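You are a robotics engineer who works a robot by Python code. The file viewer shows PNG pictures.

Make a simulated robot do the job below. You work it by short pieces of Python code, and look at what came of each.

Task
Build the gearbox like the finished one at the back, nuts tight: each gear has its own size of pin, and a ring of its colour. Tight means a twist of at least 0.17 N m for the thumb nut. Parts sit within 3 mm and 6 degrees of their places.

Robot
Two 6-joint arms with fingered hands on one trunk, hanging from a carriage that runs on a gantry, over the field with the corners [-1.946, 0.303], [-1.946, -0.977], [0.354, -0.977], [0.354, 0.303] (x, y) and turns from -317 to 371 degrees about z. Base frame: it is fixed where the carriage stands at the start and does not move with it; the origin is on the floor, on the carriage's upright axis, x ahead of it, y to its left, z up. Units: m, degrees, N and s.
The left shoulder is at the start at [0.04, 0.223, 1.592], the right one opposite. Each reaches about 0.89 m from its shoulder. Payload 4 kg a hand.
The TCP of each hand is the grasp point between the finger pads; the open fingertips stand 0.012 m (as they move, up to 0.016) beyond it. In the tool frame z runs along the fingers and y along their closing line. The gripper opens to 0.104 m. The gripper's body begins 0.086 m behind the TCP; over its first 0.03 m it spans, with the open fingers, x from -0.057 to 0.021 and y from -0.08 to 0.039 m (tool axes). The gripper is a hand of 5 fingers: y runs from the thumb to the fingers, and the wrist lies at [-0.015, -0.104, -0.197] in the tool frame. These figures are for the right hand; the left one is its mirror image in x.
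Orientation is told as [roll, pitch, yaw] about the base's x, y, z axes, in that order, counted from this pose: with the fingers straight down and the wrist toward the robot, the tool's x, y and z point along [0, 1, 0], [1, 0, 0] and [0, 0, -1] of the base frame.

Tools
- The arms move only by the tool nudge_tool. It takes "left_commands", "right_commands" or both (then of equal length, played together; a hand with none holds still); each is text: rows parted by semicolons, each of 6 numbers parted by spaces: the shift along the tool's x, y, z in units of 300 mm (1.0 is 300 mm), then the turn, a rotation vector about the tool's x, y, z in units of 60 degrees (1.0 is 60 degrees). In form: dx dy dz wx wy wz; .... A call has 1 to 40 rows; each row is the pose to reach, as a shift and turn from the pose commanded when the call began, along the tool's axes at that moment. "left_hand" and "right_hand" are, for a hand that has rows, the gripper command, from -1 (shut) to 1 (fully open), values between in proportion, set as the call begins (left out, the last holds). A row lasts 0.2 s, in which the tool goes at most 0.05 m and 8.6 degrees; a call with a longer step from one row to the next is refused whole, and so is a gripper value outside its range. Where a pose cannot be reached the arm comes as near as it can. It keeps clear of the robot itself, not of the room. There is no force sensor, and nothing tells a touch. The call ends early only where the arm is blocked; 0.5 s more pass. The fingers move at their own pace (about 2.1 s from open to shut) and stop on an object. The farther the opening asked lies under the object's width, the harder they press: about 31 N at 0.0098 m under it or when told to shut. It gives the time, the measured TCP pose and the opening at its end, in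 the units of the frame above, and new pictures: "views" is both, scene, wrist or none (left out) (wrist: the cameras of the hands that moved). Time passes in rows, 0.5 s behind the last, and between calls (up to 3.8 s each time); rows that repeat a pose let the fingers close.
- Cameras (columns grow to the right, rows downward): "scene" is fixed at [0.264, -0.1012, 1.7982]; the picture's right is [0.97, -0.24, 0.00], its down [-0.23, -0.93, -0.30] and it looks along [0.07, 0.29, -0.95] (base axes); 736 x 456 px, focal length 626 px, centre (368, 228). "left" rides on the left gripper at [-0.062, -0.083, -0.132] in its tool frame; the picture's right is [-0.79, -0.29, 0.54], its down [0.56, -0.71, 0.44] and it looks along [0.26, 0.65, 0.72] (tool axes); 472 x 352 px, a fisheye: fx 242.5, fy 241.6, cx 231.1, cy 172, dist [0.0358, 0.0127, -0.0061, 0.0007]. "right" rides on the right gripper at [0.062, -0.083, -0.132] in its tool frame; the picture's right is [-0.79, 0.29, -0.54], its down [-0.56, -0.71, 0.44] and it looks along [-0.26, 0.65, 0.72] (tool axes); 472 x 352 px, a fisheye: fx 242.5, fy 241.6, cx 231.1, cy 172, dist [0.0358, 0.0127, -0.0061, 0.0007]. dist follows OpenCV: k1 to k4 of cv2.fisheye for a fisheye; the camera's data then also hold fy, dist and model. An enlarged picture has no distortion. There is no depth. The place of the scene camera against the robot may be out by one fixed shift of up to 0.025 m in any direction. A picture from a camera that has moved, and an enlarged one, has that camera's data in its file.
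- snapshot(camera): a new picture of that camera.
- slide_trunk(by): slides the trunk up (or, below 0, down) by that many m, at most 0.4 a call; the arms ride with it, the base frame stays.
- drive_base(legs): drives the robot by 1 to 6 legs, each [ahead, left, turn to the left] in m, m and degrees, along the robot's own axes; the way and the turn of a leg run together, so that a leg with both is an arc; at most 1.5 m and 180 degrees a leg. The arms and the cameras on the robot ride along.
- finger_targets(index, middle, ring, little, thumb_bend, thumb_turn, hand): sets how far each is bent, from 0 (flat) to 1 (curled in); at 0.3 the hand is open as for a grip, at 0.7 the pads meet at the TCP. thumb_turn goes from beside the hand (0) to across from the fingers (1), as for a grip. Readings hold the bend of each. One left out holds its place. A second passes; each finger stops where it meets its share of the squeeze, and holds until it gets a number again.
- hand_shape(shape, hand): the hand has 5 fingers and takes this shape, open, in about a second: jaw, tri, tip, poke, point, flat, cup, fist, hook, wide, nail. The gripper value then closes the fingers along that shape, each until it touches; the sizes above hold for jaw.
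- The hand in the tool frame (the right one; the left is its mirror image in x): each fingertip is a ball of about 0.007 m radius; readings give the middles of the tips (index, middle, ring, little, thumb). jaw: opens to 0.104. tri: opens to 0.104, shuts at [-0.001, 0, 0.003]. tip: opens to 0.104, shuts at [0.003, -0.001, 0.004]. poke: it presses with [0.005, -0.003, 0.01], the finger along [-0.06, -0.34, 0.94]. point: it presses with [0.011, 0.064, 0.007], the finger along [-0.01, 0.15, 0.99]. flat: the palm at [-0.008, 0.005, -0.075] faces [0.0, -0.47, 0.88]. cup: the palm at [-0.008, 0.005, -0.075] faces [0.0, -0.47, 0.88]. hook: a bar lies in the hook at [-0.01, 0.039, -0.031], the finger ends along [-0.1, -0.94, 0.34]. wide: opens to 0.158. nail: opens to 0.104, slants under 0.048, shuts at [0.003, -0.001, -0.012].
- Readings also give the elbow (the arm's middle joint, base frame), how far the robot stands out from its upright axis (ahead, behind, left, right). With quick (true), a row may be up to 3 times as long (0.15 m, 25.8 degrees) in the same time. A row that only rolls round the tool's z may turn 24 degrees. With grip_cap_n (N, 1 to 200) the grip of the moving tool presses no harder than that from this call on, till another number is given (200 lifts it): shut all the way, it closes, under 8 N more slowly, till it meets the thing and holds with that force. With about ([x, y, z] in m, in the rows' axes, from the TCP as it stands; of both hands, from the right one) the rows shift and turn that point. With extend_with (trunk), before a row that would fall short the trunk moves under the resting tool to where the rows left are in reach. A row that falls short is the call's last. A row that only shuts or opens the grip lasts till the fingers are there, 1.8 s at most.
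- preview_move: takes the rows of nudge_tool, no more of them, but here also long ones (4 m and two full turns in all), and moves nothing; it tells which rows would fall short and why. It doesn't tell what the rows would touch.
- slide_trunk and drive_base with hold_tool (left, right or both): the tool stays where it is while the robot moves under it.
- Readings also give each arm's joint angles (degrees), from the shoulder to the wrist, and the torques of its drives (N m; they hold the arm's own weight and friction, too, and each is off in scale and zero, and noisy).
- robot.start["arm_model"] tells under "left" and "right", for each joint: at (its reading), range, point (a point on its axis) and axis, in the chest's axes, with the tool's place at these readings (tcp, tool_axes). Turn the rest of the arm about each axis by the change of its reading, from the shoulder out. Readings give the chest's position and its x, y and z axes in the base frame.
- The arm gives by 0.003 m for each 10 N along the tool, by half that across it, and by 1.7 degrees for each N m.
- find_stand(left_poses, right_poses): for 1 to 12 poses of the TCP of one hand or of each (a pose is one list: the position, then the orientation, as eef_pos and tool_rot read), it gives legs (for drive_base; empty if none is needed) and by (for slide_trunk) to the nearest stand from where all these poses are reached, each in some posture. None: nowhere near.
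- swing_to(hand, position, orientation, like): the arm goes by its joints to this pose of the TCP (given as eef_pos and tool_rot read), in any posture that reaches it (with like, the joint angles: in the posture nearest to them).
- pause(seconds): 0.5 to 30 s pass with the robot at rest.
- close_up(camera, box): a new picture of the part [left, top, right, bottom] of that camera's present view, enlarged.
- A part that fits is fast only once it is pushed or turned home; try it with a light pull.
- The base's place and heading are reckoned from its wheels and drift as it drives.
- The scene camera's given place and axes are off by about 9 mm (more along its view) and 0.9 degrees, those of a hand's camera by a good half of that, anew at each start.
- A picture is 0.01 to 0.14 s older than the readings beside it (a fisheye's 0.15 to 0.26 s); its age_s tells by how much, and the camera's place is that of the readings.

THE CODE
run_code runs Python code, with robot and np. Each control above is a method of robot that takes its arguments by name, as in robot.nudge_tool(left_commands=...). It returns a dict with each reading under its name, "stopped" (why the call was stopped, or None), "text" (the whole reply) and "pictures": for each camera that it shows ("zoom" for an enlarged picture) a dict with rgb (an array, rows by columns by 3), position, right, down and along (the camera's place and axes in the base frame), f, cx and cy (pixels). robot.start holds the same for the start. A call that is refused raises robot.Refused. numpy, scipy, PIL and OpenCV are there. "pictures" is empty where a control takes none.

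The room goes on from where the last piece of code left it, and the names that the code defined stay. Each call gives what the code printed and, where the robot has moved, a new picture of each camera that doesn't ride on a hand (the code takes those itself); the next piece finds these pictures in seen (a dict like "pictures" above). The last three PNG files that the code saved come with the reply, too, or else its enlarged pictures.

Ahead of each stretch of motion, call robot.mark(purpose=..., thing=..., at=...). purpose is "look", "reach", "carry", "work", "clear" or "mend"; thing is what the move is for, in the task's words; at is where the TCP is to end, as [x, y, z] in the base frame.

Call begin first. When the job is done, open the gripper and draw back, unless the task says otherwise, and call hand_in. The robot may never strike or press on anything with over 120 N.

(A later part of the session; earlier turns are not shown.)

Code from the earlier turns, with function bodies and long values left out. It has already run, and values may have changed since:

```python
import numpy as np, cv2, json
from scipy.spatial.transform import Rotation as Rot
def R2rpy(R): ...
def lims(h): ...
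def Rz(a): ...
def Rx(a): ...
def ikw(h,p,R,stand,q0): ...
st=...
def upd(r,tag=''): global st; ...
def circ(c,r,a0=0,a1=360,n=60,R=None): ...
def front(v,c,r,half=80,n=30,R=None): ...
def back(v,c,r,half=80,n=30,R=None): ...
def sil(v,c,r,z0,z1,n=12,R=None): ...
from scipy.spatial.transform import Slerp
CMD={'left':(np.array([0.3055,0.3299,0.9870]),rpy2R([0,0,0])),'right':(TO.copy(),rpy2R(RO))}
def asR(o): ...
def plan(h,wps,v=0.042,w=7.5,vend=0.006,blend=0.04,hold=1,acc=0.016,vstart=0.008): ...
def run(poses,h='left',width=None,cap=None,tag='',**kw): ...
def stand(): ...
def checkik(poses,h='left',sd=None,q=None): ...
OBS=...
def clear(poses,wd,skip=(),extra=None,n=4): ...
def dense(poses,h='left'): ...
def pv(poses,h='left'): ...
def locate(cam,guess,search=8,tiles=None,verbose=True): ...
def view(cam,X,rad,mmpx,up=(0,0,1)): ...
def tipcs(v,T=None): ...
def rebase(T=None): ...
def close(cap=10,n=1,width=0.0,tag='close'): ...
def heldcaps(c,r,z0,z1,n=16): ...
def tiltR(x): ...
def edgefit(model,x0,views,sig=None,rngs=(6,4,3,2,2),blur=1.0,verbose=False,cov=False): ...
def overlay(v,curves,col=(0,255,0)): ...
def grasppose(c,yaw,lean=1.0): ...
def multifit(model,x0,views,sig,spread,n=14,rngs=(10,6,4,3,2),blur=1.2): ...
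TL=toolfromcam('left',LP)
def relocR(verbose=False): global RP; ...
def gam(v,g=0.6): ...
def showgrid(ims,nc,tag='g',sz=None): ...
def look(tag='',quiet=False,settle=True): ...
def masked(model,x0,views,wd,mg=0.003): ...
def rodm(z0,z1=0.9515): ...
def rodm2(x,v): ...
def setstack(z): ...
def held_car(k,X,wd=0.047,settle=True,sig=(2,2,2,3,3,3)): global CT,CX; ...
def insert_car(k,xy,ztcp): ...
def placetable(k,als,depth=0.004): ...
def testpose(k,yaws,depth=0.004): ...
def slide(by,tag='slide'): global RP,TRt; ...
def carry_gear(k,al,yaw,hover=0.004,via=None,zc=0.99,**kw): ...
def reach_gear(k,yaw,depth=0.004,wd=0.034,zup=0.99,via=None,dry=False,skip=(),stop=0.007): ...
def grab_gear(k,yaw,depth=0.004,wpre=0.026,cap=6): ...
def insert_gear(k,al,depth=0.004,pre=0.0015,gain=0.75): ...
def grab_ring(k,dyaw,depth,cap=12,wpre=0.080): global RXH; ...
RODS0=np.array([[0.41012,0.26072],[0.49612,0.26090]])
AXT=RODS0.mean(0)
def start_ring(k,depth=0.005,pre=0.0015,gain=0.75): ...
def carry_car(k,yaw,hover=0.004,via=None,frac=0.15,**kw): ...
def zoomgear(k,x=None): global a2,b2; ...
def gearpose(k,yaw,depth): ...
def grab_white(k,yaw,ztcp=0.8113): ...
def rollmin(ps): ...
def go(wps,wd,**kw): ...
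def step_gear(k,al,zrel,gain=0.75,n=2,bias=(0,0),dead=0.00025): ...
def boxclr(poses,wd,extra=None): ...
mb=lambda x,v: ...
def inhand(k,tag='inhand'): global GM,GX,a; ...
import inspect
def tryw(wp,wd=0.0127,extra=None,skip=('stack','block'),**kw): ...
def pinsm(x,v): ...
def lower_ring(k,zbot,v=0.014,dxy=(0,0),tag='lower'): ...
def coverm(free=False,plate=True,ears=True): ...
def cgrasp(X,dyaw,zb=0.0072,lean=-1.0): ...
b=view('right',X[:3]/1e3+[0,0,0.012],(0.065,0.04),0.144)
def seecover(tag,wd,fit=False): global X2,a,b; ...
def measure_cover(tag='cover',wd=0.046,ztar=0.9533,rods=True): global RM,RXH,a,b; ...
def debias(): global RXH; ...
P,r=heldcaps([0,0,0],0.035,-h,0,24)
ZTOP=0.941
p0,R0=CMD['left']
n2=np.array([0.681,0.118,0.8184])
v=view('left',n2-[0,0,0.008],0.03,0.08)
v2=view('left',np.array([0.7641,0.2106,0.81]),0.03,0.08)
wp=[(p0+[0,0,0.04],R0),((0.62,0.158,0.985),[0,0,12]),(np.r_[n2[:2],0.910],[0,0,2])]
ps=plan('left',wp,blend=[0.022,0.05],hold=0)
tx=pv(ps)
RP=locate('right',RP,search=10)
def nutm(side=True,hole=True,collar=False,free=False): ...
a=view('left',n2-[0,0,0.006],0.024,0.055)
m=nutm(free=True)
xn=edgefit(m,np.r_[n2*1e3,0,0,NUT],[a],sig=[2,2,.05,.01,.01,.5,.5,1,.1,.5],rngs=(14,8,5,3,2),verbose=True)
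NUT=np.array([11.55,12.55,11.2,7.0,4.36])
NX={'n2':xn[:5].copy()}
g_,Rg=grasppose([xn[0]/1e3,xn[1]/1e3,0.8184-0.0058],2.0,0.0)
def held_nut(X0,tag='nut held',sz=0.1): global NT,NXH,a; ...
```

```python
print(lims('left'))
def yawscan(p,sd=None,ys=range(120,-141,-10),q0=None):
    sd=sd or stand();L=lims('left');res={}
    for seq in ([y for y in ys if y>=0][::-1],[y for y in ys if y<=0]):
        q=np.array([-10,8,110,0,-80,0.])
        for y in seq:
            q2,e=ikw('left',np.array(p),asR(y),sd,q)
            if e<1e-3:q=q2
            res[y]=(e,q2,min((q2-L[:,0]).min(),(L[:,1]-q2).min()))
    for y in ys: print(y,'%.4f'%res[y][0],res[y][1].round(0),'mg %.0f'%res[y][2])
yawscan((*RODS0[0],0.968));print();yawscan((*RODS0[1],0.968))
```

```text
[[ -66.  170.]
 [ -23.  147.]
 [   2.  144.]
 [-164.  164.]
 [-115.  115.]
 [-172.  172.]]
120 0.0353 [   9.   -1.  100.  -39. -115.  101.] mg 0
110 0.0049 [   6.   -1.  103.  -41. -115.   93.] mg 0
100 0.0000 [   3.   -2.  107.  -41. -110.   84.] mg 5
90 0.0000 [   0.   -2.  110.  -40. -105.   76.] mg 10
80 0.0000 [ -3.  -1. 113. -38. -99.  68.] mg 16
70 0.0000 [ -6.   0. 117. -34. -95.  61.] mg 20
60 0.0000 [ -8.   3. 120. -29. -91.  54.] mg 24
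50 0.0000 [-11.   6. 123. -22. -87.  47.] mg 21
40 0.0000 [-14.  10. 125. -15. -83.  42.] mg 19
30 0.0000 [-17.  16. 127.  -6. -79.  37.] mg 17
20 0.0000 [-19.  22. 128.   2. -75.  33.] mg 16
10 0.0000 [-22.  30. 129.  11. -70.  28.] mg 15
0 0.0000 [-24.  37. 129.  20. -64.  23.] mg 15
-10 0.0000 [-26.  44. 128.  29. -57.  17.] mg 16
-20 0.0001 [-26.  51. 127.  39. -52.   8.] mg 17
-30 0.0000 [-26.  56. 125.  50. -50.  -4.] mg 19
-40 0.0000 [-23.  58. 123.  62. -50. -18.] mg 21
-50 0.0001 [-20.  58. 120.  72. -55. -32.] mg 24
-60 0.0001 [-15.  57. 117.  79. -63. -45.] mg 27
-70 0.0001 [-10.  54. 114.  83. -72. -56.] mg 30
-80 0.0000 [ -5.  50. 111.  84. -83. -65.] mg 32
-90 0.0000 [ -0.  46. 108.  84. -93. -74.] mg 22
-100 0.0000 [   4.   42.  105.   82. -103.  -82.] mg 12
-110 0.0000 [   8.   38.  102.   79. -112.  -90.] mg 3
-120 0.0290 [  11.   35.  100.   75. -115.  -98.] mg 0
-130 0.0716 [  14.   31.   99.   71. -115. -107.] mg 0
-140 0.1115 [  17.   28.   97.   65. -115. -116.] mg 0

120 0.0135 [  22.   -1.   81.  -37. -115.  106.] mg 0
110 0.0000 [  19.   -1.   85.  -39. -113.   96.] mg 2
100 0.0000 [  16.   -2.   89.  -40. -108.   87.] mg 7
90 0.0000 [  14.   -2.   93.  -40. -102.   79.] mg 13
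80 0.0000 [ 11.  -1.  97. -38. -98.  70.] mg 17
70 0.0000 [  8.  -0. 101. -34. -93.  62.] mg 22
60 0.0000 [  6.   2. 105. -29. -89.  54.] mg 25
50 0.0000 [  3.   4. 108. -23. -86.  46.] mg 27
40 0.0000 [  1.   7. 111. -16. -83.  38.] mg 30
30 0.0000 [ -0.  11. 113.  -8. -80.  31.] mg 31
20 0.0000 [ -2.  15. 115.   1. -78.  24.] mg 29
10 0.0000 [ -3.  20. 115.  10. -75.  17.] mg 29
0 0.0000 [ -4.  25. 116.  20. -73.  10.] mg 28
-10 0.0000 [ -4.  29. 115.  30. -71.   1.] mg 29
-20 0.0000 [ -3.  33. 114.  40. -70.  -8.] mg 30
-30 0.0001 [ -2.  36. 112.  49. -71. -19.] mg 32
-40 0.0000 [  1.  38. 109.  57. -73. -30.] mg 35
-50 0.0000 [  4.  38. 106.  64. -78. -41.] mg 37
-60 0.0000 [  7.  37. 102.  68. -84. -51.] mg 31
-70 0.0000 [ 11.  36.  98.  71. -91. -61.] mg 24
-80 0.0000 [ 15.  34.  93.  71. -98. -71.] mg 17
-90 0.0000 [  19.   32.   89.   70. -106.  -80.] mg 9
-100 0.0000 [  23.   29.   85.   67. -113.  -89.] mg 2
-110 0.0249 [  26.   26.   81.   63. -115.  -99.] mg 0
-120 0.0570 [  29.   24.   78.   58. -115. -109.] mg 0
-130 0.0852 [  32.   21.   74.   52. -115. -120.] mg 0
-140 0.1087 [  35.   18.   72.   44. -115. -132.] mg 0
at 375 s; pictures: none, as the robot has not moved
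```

```python
def carry_nut(ri,yaw,via,hover=0.005,zc=0.992,**kw):
    R=asR(yaw);t=np.r_[RODS0[ri],0.9533+hover+0.018]-R@NT[0];p0,R0=CMD['left']
    robot.mark(purpose='carry',thing='thumb nut',at=list(t-[0,0,hover+0.003]))
    ex=heldcaps(NT[0],0.0128,0,0.018)
    go(via+[(np.r_[t[:2],zc],R),(t,R)],0.018,extra=ex,tag='carry nut',v=0.038,blend=[0.06]*len(via)+[0.016],hold=0,**kw)
def measure_nut(ri,tag='nut',wd=0.018,held=True,X0=None,show=True,collar=True):
    global NXH,NT,a,b
    look(tag);relocR()
    if X0 is None:
        c=TL[0]+TL[1]@NT[0];zz=(TL[1]@NT[1])[:,2];X0=np.r_[c*1e3,np.degrees([-zz[1],zz[0]])]
    c=X0[:3]/1e3;a=view('left',c-[0,0,0.009],0.028,0.065);b=view('right',c-[0,0,0.012],0.028,0.065)
    ml=nutm();mr=nutm(collar=collar);m=masked(lambda x,v:(ml if v is a else mr)(x,v),X0,[a,b],wd)
    NXH=multifit(m,X0,[a,b],[2,2,2,3,3],[.5,.5,.5,1,1],n=10,rngs=(10,6,4,3,2));R=tiltR(NXH[3:5]);c=NXH[:3]/1e3
    if held: NT=(TL[1].T@(c-TL[0]),TL[1].T@R)
    print('nut top',NXH.round(2),'in tool',(TL[1].T@(c-TL[0])*1e3).round(1),' BOTTOM - ROD TIP',((c-R[:,2]*0.018-np.r_[RODS0[ri],0.9533])*1e3).round(2),'above seat %.2f'%(NXH[2]-959.0),'w',st['left_gripper_width'])
    if show:
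        rm=masked(rodm(0.942,0.9515),np.zeros(3),[a,b],wd)
        showgrid([gam(overlay(v,m(NXH,v)+rm(np.zeros(3),v)),0.8) for v in(a,b)],2)
carry_nut(0,90,[((0.665,0.135,0.95),[0,0,6]),((0.54,0.235,0.995),[0,0,45])])
measure_nut(0)
```

```text
ik: err 0.0000 margin 7.8 maxstep 9.4 min|j6| 42 end [   1.   -1.  110.  -40. -106.   75.]
clear: rodL 8.3(held), collar 9.3(held), stack 17.3(held), earL 17.4(held)
carry nut rows 18 cmd [0.4116 0.2616 0.9738] [ 0.  0. 90.] read-cmd [-0.1  1.5  1.4] [ 0.   0.1 -0.1] w 0.0163 chest z 1.3954 t 379.1
loc left 12 tiles 779 pts med 0.092 d [-1.57  0.36 -0.45] [-0.052 -0.034 -0.037] sd [0.02 0.02 0.02]
  tool(vis)-cmd [-1.4   1.31  0.21] [-0.01  0.05 -0.24] vis-read [-1.4 -0.2 -1.4]
  side cam moved [-0.2 -0.1 -0.1]
multifit score 11.56 [408.38 261.95 976.35  -1.5    0.21]
nut top [408.38 261.95 976.35  -1.5    0.21] in tool [ 1.9 -1.  -2.4]  BOTTOM - ROD TIP [-1.8   0.76  5.06] above seat 17.35 w 0.0163
at 380 s; pictures: scene, g195.png
```

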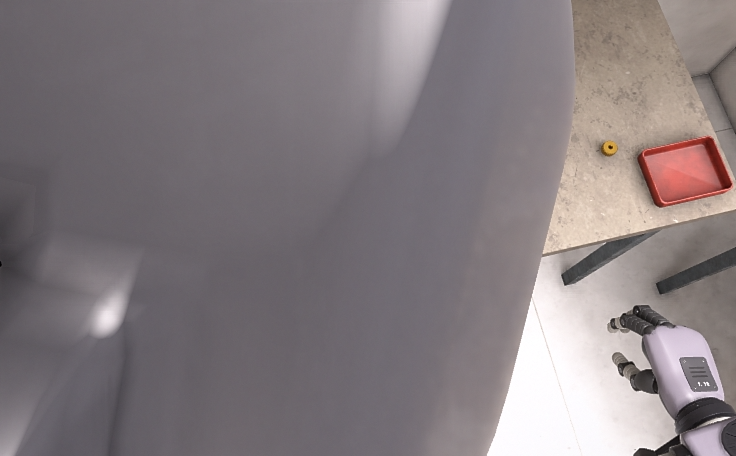

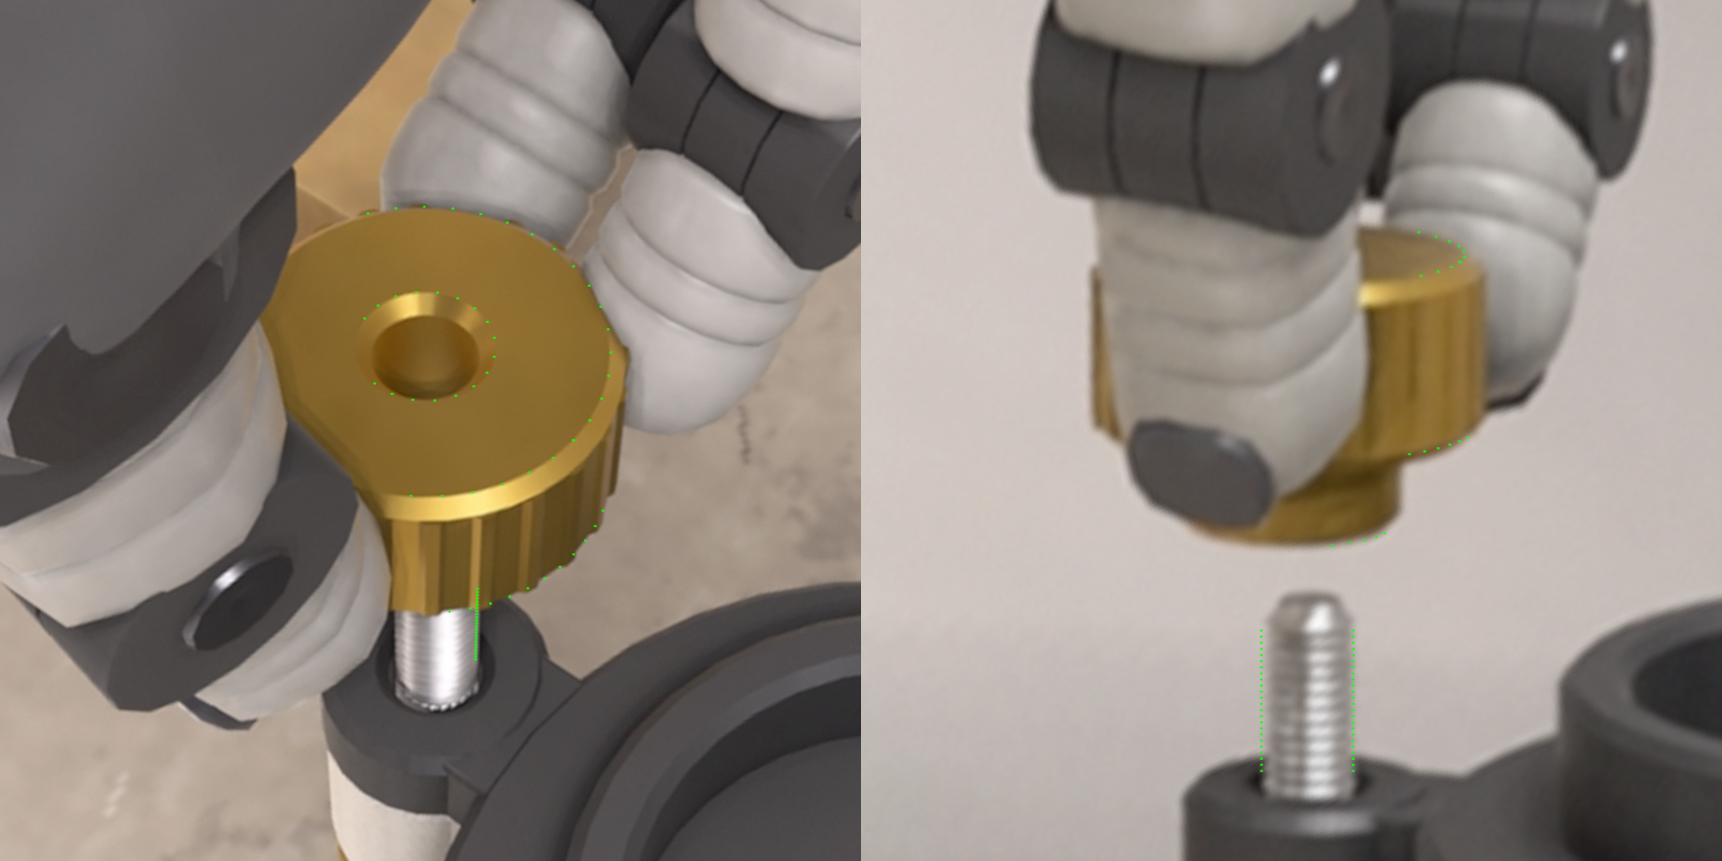

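```python
def start_nut(ri,depth=0.003,pre=0.0012,gain=0.78):
    rebase();R=tiltR(NXH[3:5]);e=NXH[:3]/1e3-R[:,2]*0.018-np.r_[RODS0[ri],0.9533];t,Rc=CMD['left']
    t1=t-np.r_[e[:2]*gain,e[2]-pre];n=max(2,int(np.ceil((pre+depth)/0.002)))
    run([(t1+[0,0,(e[2]-pre)*0.4],Rc),(t1,Rc)]+[(t1-[0,0,(pre+depth)*(i+1)/n],Rc) for i in range(n)],tag='start nut')
start_nut(0);measure_nut(0)
```

```text
start nut rows 5 cmd [0.4116 0.2623 0.9659] [ 0.   0.  89.8] read-cmd [2.6 0.6 1.1] [0.01 0.05 0.14] w 0.0163 chest z 1.3954 t 380.9
loc left 12 tiles 765 pts med 0.092 d [-0.62 -0.02 -0.86] [-0.045 -0.034 -0.033] sd [0.02 0.02 0.02]
  tool(vis)-cmd [ 0.47  0.29 -0.52] [ 0.   -0.01 -0.01] vis-read [-2.2 -0.4 -1.7]
  side cam moved [ 0. -0. -0.]
multifit score 11.76 [410.31 261.58 967.88  -1.93   0.11]
nut top [410.31 261.58 967.88  -1.93   0.11] in tool [ 1.8 -1.1 -2.5]  BOTTOM - ROD TIP [ 0.16  0.26 -3.41] above seat 8.88 w 0.0163
at 381 s; pictures: scene, g196.png
```

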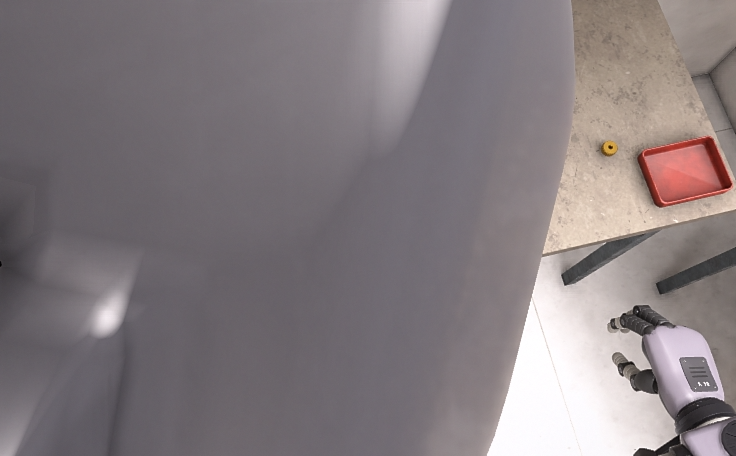

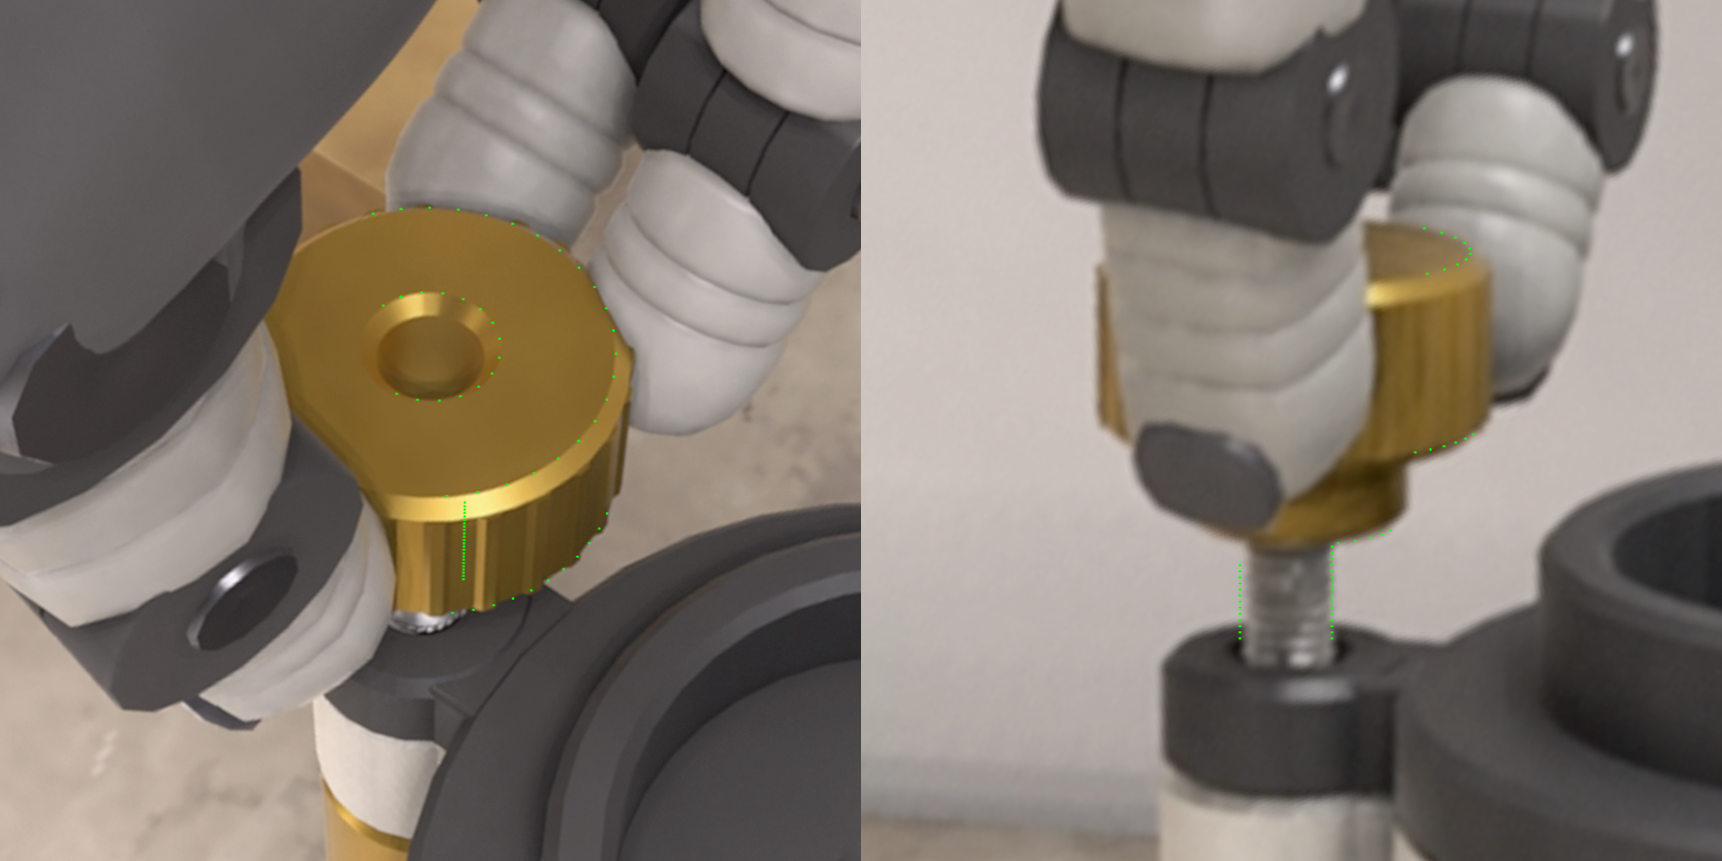

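```python
t,Rc=CMD['left'];run([(t+[-0.0002,-0.0002,-0.002*(i+1)],Rc) for i in range(2)],tag='lower nut');measure_nut(0)
```

```text
lower nut rows 2 cmd [0.4114 0.2621 0.9619] [ 0.   0.  89.8] read-cmd [ 1.8  0.5 -1.4] [0.12 0.15 0.14] w 0.0162 chest z 1.3955 t 382.1
loc left 12 tiles 746 pts med 0.089 d [-0.05 -0.18 -0.71] [-0.013 -0.023 -0.031] sd [0.02 0.02 0.02]
  tool(vis)-cmd [ 0.84 -0.15 -1.15] [ 0.07  0.03 -0.  ] vis-read [-0.9 -0.4  0.3]
  side cam moved [-0.3  0.3 -0.1]
multifit score 11.95 [410.14 261.01 963.35  -1.07   0.37]
nut top [410.14 261.01 963.35  -1.07   0.37] in tool [ 2.1 -1.  -2.6]  BOTTOM - ROD TIP [-0.1  -0.05 -7.95] above seat 4.35 w 0.0172
at 383 s; pictures: scene, g197.png
```

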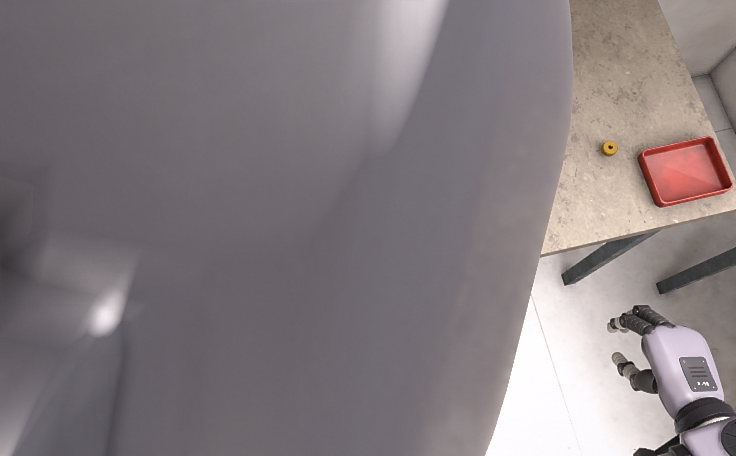

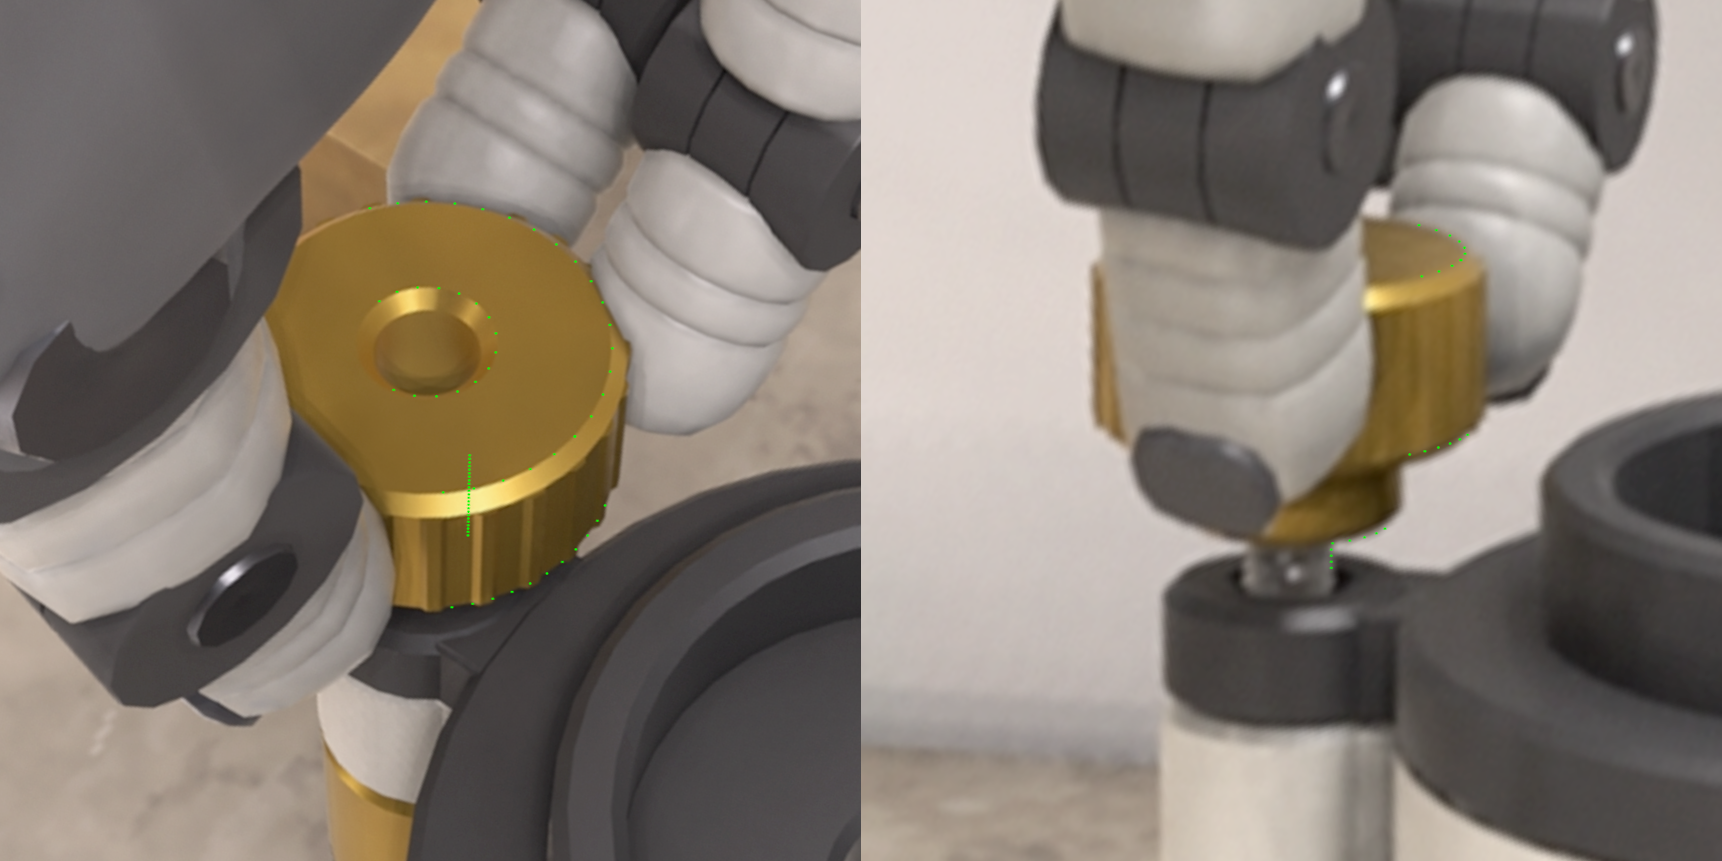

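```python
t,Rc=CMD['left'];run([(t+[-0.0002,0,-0.001*(i+1)],Rc) for i in range(2)],tag='lower nut');measure_nut(0);print(st['left_joint torques'])
```

```text
lower nut rows 2 cmd [0.4112 0.2621 0.9599] [ 0.   0.  89.8] read-cmd [ 1.9 -0.   0.3] [0.12 0.05 0.04] w 0.0166 chest z 1.3955 t 383.5
loc left 12 tiles 737 pts med 0.089 d [ 0.19 -0.68 -0.41] [-0.007 -0.031  0.012] sd [0.02 0.02 0.02]
  tool(vis)-cmd [ 0.93 -0.64  0.09] [ 0.1   0.01 -0.02] vis-read [-1.4  1.  -1.1]
  side cam moved [ 0.1  0.1 -0. ]
multifit score 11.81 [410.08 261.02 963.22  -0.8    0.34]
nut top [410.08 261.02 963.22  -0.8    0.34] in tool [ 2.1 -0.5 -3.2]  BOTTOM - ROD TIP [-0.15  0.05 -8.07] above seat 4.22 w 0.0179
[8.16, -0.42, -0.01, 6.41, -0.68, 0.41, 0.06]
at 384 s; pictures: scene, g198.png
```

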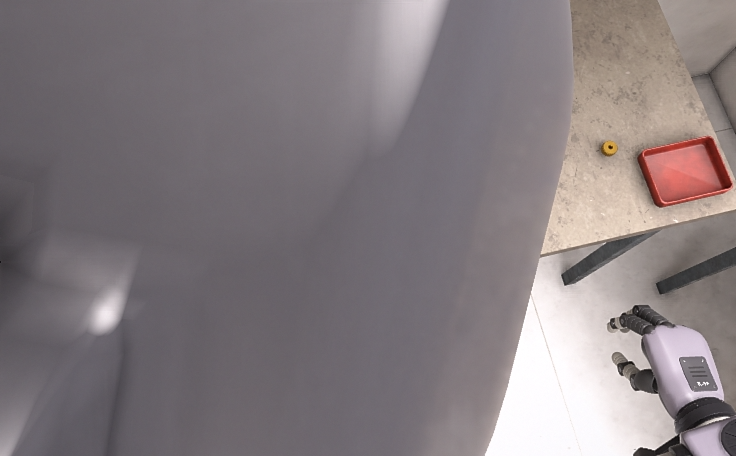

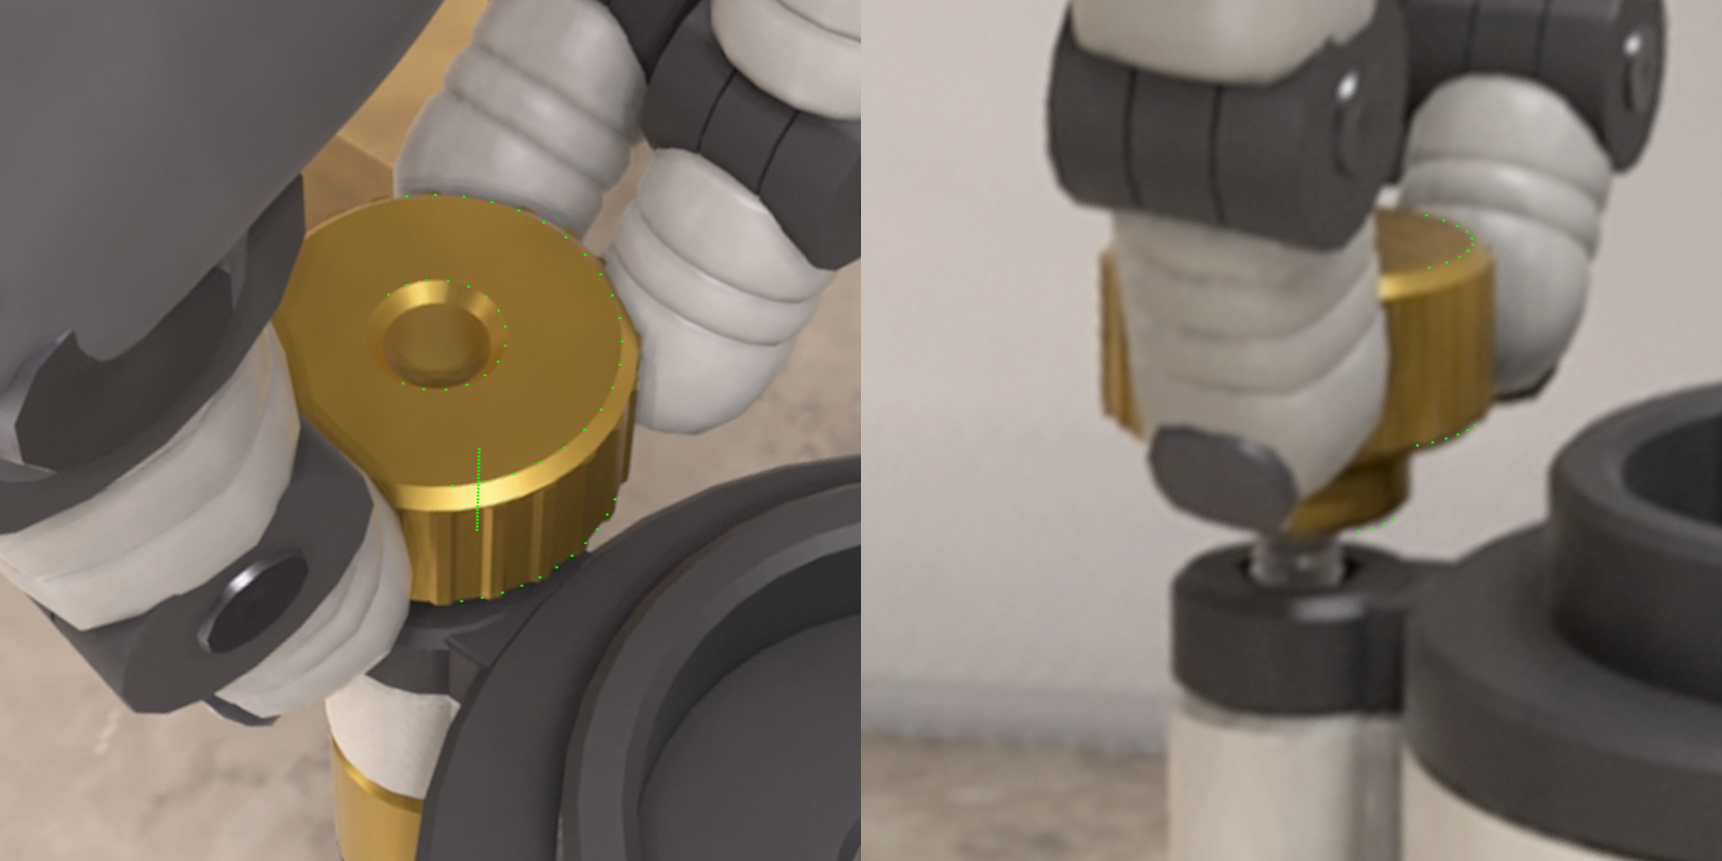

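```python
rebase();ZT=0.9645;R100=asR(98);tt=np.r_[RODS0[0],ZT]
robot.mark(purpose='work',thing='thumb nut',at=list(tt))
p0,R0=CMD['left'];sl=Slerp([0,1],Rot.from_matrix([R0,R100]))
run([(p0,R0),(p0+(tt-p0)*0.5,sl(0.5).as_matrix()),(tt,R100)],width=0.028,tag='regrip')
measure_nut(0,held=False,X0=NXH.copy(),wd=0.028)
```

```text
regrip rows 3 cmd [0.4101 0.2607 0.9645] [ 0.  0. 98.] read-cmd [ 1.5 -0.5 -0.9] [ 0.   0.  -0.1] w 0.0274 chest z 1.3954 t 385.9
loc left 12 tiles 737 pts med 0.082 d [-0.5  -0.59 -1.11] [-0.059 -0.064  0.006] sd [0.02 0.02 0.01]
  tool(vis)-cmd [-0.03 -0.85 -1.78] [-0.04 -0.06 -0.12] vis-read [-1.5 -0.3 -0.9]
  side cam moved [ 0.2 -0.4  0.2]
multifit score 10.55 [410.06 260.99 963.29  -0.7    0.52]
nut top [410.06 260.99 963.29  -0.7    0.52] in tool [-0.1  1.1 -0.6]  BOTTOM - ROD TIP [-0.23  0.06 -8.01] above seat 4.29 w 0.0274
at 386 s; pictures: scene, g199.png
```

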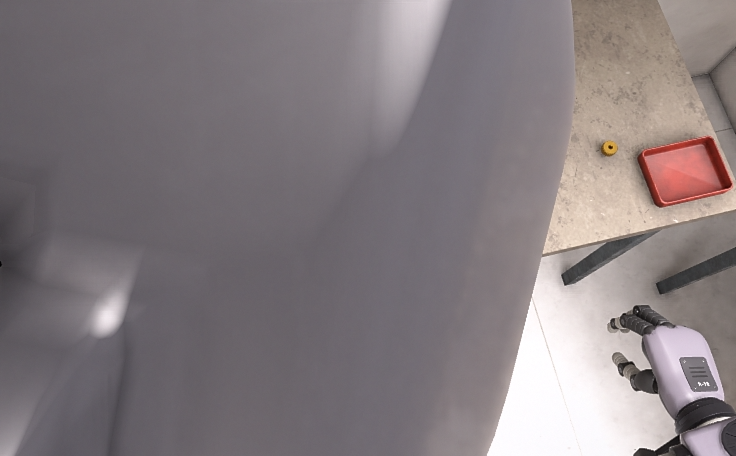

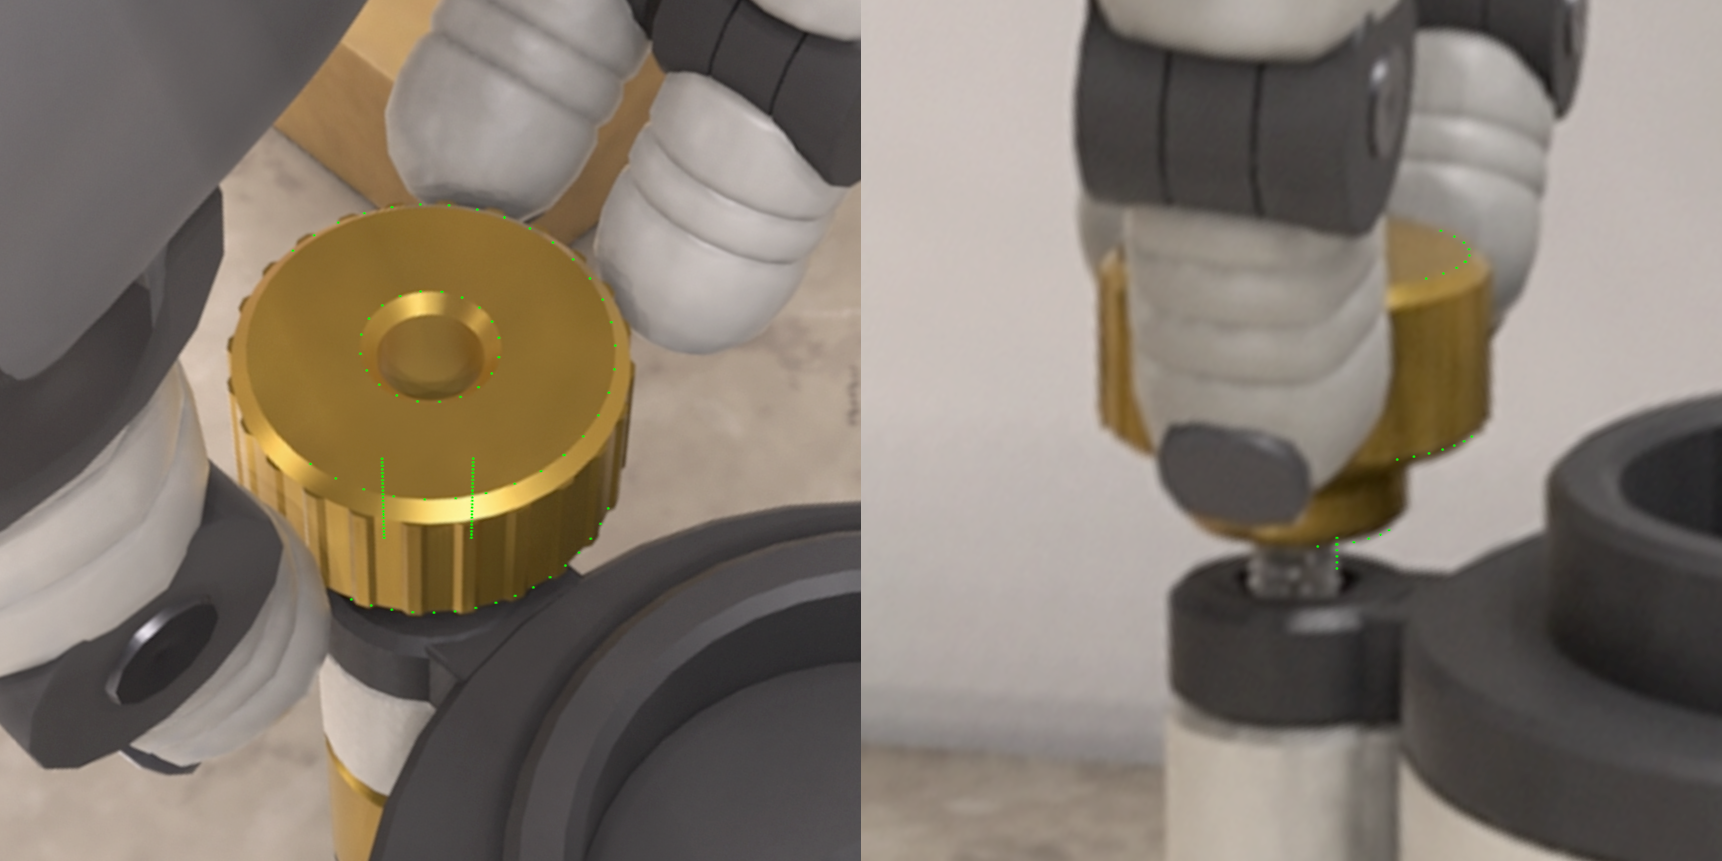

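```python
def rollposes(t,R,total,step=14,ramp=0.45):
    n=int(np.ceil(abs(total)/step+1.2));w_=np.ones(n);w_[0]=w_[-1]=ramp;A=np.cumsum(w_)/w_.sum()*total
    return [(t.copy(),R@Rz(a_)) for a_ in A]
t,Rc=CMD['left'];t=t+[0,0.0003,0.0008]
run([(t,Rc)]*3,width=0.0,cap=6,tag='close');print(st['left_fingertips'])
ps=rollposes(t,Rc,194);print(len(ps),R2rpy(ps[-1][1]),rollmin(ps));checkik(ps);tx=pv(ps);print(tx)
assert 'fall short' not in tx
r=run(ps,tag='screw');print(r['stopped'])
measure_nut(0,held=False,X0=NXH-[0,0,0.5,0,0])
```

```text
close rows 3 cmd [0.4101 0.261  0.9653] [ 0.  0. 98.] read-cmd [ 1.7  0.3 -1.7] [ 0.   0.  -0.2] w 0.0186 chest z 1.3954 t 388.1
[[-0.0075, 0.0166, 0.0039], [0.01, 0.0145, 0.0039], [0.0271, -0.0063, -0.0626], [0.0429, -0.0087, -0.0685], [-0.0006, -0.0169, 0.0038]]
16 [  0.   0. -96.] [-1.7 -0.8  1.2  4.9 10.3 17.6 26.4 36.  45.1 52.6 57.1 57.7 55.  50.7 45.8 43.5]
ik: err 0.0001 margin 9.5 maxstep 18.3 min|j6| 50 end [  2.  44. 106.  82. -99. -79.]
left hand would fall short: row 15, 16 (row 15: joint 5 at its end (1 is at the shoulder); short by 0.002 m and 160.0 degrees; another posture of the arm reaches the last pose; with extend_with the robot looks for a place from which the rows are in reach)
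Traceback (most recent call last):
  File "code237", line 7, in <module>
    assert 'fall short' not in tx
           ^^^^^^^^^^^^^^^^^^^^^^
AssertionError
at 388 s; pictures: scene
```

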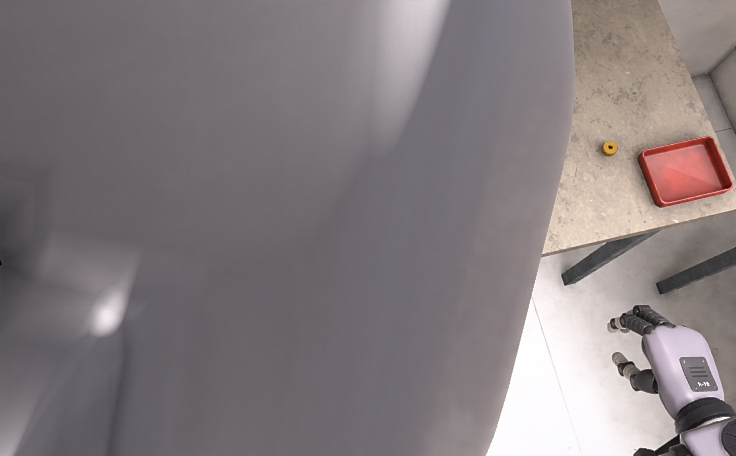

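```python
ps=rollposes(t,Rc,178,step=13);tx=pv(ps);print(len(ps),tx)
assert 'fall short' not in tx
r=run(ps,tag='screw');print(r['stopped'])
measure_nut(0,held=False,X0=NXH-[0,0,0.5,0,0])
```

```text
15 every row is in reach
screw rows 15 cmd [0.4101 0.261  0.9653] [  0.   0. -80.] read-cmd [-0.2 -0.  -0.2] [-0.14 -0.33  0.2 ] w 0.0179 chest z 1.3954 t 391.6
None
loc left 10 tiles 524 pts med 0.071 d [ 0.31 -0.71 -0.45] [ 0.036 -0.001  0.009] sd [0.03 0.04 0.02]
  tool(vis)-cmd [ 0.15 -0.58 -0.29] [-0.09 -0.15  0.35] vis-read [ 0.5 -0.5 -0.2]
  side cam moved [-0.1  0.1 -0.1]
multifit score 13.35 [410.19 260.96 963.14   1.32   0.22]
nut top [410.19 260.96 963.14   1.32   0.22] in tool [ 0.  -0.5  1.9]  BOTTOM - ROD TIP [-0.    0.65 -8.16] above seat 4.14 w 0.0172
at 392 s; pictures: scene, g200.png
```

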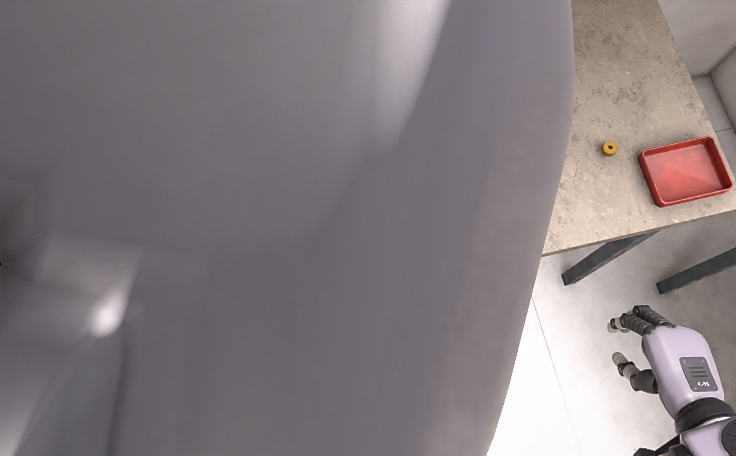

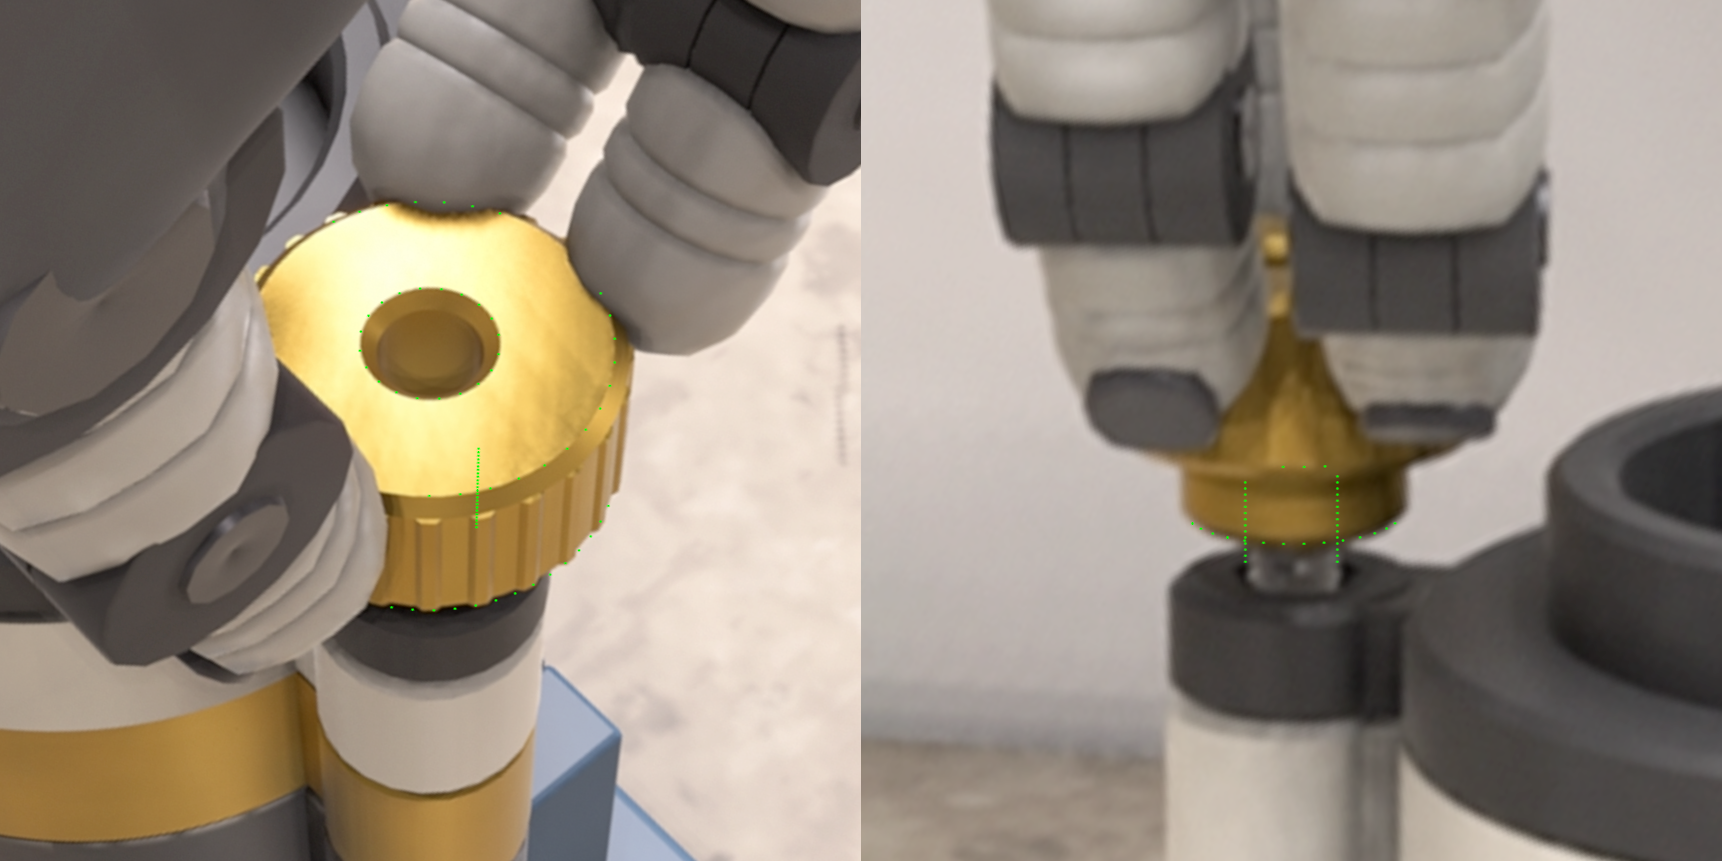

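```python
TIP=np.array([-0.011,0.064,0.0])
def crankpose(c,yaw,tilt):
    R=asR(yaw)@Rx(-tilt);return np.array(c)-R@TIP,R
print((asR(0)@Rx(-10))@[0,0.15,0.99])
L=lims('left')
for sd in (stand(),(0.0443+0.15,-0.1164,1.4,1.4568),(0.0443+0.1,-0.1164,1.4,1.42)):
  for ri in (0,1):
    out=[]
    for y in (90,70,50,30,0,-30,-50,-70,-90):
        t_,R_=crankpose((*RODS0[ri],0.969),y,10);q,e=ikw('left',t_,R_,sd,np.array([-10,8 if y>0 else 50,110,-30 if y>0 else 50,-80,y*0.7]))
        out.append('%d:%s'%(y,'r%.0f m%.0f'%(q[1],min((q-L[:,0]).min(),(L[:,1]-q).min())) if e<1e-3 else 'x'))
    print(np.round(sd,2),ri,out)
```

```text
[ 0.3196  0.     -0.9489]
[ 0.04 -0.12  1.4   1.4 ] 0 ['90:r-19 m4', '70:r-19 m4', '50:r-12 m11', '30:r6 m13', '0:r53 m14', '-30:x', '-50:r91 m18', '-70:r65 m46', '-90:r49 m19']
[ 0.04 -0.12  1.4   1.4 ] 1 ['90:r-15 m8', '70:r-15 m8', '50:r-10 m13', '30:r4 m22', '0:r36 m21', '-30:r60 m30', '-50:r57 m44', '-70:r46 m31', '-90:r36 m8']
[ 0.19 -0.12  1.4   1.46] 0 ['90:r-22 m1', '70:r-19 m4', '50:r-7 m12', '30:r13 m4', '0:x', '-30:x', '-50:x', '-70:r86 m11', '-90:r68 m36']
[ 0.19 -0.12  1.4   1.46] 1 ['90:r-19 m4', '70:r-17 m6', '50:r-9 m14', '30:r7 m20', '0:r40 m10', '-30:r65 m6', '-50:r80 m21', '-70:r64 m41', '-90:r51 m28']
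[ 0.14 -0.12  1.4   1.42] 0 ['90:r-23 m0', '70:r-22 m1', '50:r-12 m11', '30:r10 m11', '0:x', '-30:x', '-50:x', '-70:r92 m7', '-90:r67 m41']
[ 0.14 -0.12  1.4   1.42] 1 ['90:r-18 m5', '70:r-18 m5', '50:r-11 m12', '30:r6 m16', '0:r45 m16', '-30:x', '-50:r82 m27', '-70:r63 m47', '-90:r49 m21']
at 392 s; pictures: none, as the robot has not moved
```

```python
rebase();p0,R0=CMD['left'];c0=np.r_[RODS0[0][0]-0.0085,RODS0[0][1],0.9630+0.007+0.011]
t1,R1=crankpose(c0,-76,10);print(t1,R2rpy(R1))
ps=[(p0,R0)]+plan('left',[(p0+[0,0.002,0.017],R0),(t1+[0,-0.02,0.008],R1),(t1,R1)],blend=[0.008,0.012],hold=0,vstart=0.005)
checkik(ps);print(rollmin(ps));OBS['nutL']=(*RODS0[0],0.0128,0.963);clear(dense(ps),0.03,skip=());clear(dense(ps)[-25:],0.03);tx=pv(ps);assert 'fall short' not in tx
robot.mark(purpose='work',thing='thumb nut',at=list(t1-[0,0,0.012]))
run(ps,width=0.031,cap=10,tag='to crank')
upd(robot.hand_shape(shape='point',hand='left'),'shape');print(st['left_fingertips'],st['left_bend'])
measure_nut(0,held=False,X0=NXH.copy(),wd=0.1,show=False)
c=NXH[:3]/1e3+[0,0,0.008];a=view('left',c,0.04,0.09);b=view('right',c,0.04,0.09)
showgrid([gam(overlay(v,nutm(collar=True)(NXH,v)+tipcs(v)),0.8) for v in(a,b)],2)
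```

```text
[0.397  0.3245 0.9699] [ -0. -10. -76.]
ik: err 0.0000 margin 32.5 maxstep 10.3 min|j6| 69 end [-10.  64.  97. 110. -71. -82.]
[49.8 51.7 57.2 62.7 65.  64.9 64.4]
clear: nutL 3.1(index), collar 6.7(middle), stack 12.8(middle), rodL 14.7(index)
clear: nutL 3.1(index), collar 6.7(middle), stack 12.8(middle), rodL 14.7(index)
to crank rows 7 cmd [0.397  0.3245 0.9699] [ -0. -10. -76.] read-cmd [ 0.8  1.6 -0.3] [-0.02  0.1  -0.12] w 0.0295 chest z 1.3954 t 394.9
[[-0.0125, 0.0639, -0.0007], [0.0097, -0.0087, -0.0517], [0.0257, -0.009, -0.0573], [0.0427, -0.0109, -0.0605], [-0.0205, 0.0327, -0.0273]] [0.28, 0.96, 0.96, 0.95, 0.95, 0.84]
loc left 10 tiles 600 pts med 0.079 d [-0.25 -0.84 -1.01] [0.009 0.055 0.022] sd [0.02 0.03 0.02]
  tool(vis)-cmd [ 0.03 -0.34 -1.27] [ 0.04  0.13 -0.16] vis-read [-0.5 -1.8 -1. ]
  side cam moved [ 0.1 -0.1  0. ]
multifit score 8.36 [410.38 260.29 962.88  -0.37  -0.23]
nut top [410.38 260.29 962.88  -0.37  -0.23] in tool [-2.4 63.3 16.9]  BOTTOM - ROD TIP [ 0.34 -0.54 -8.42] above seat 3.88 w 0.0956
at 397 s; pictures: scene, g201.png
```

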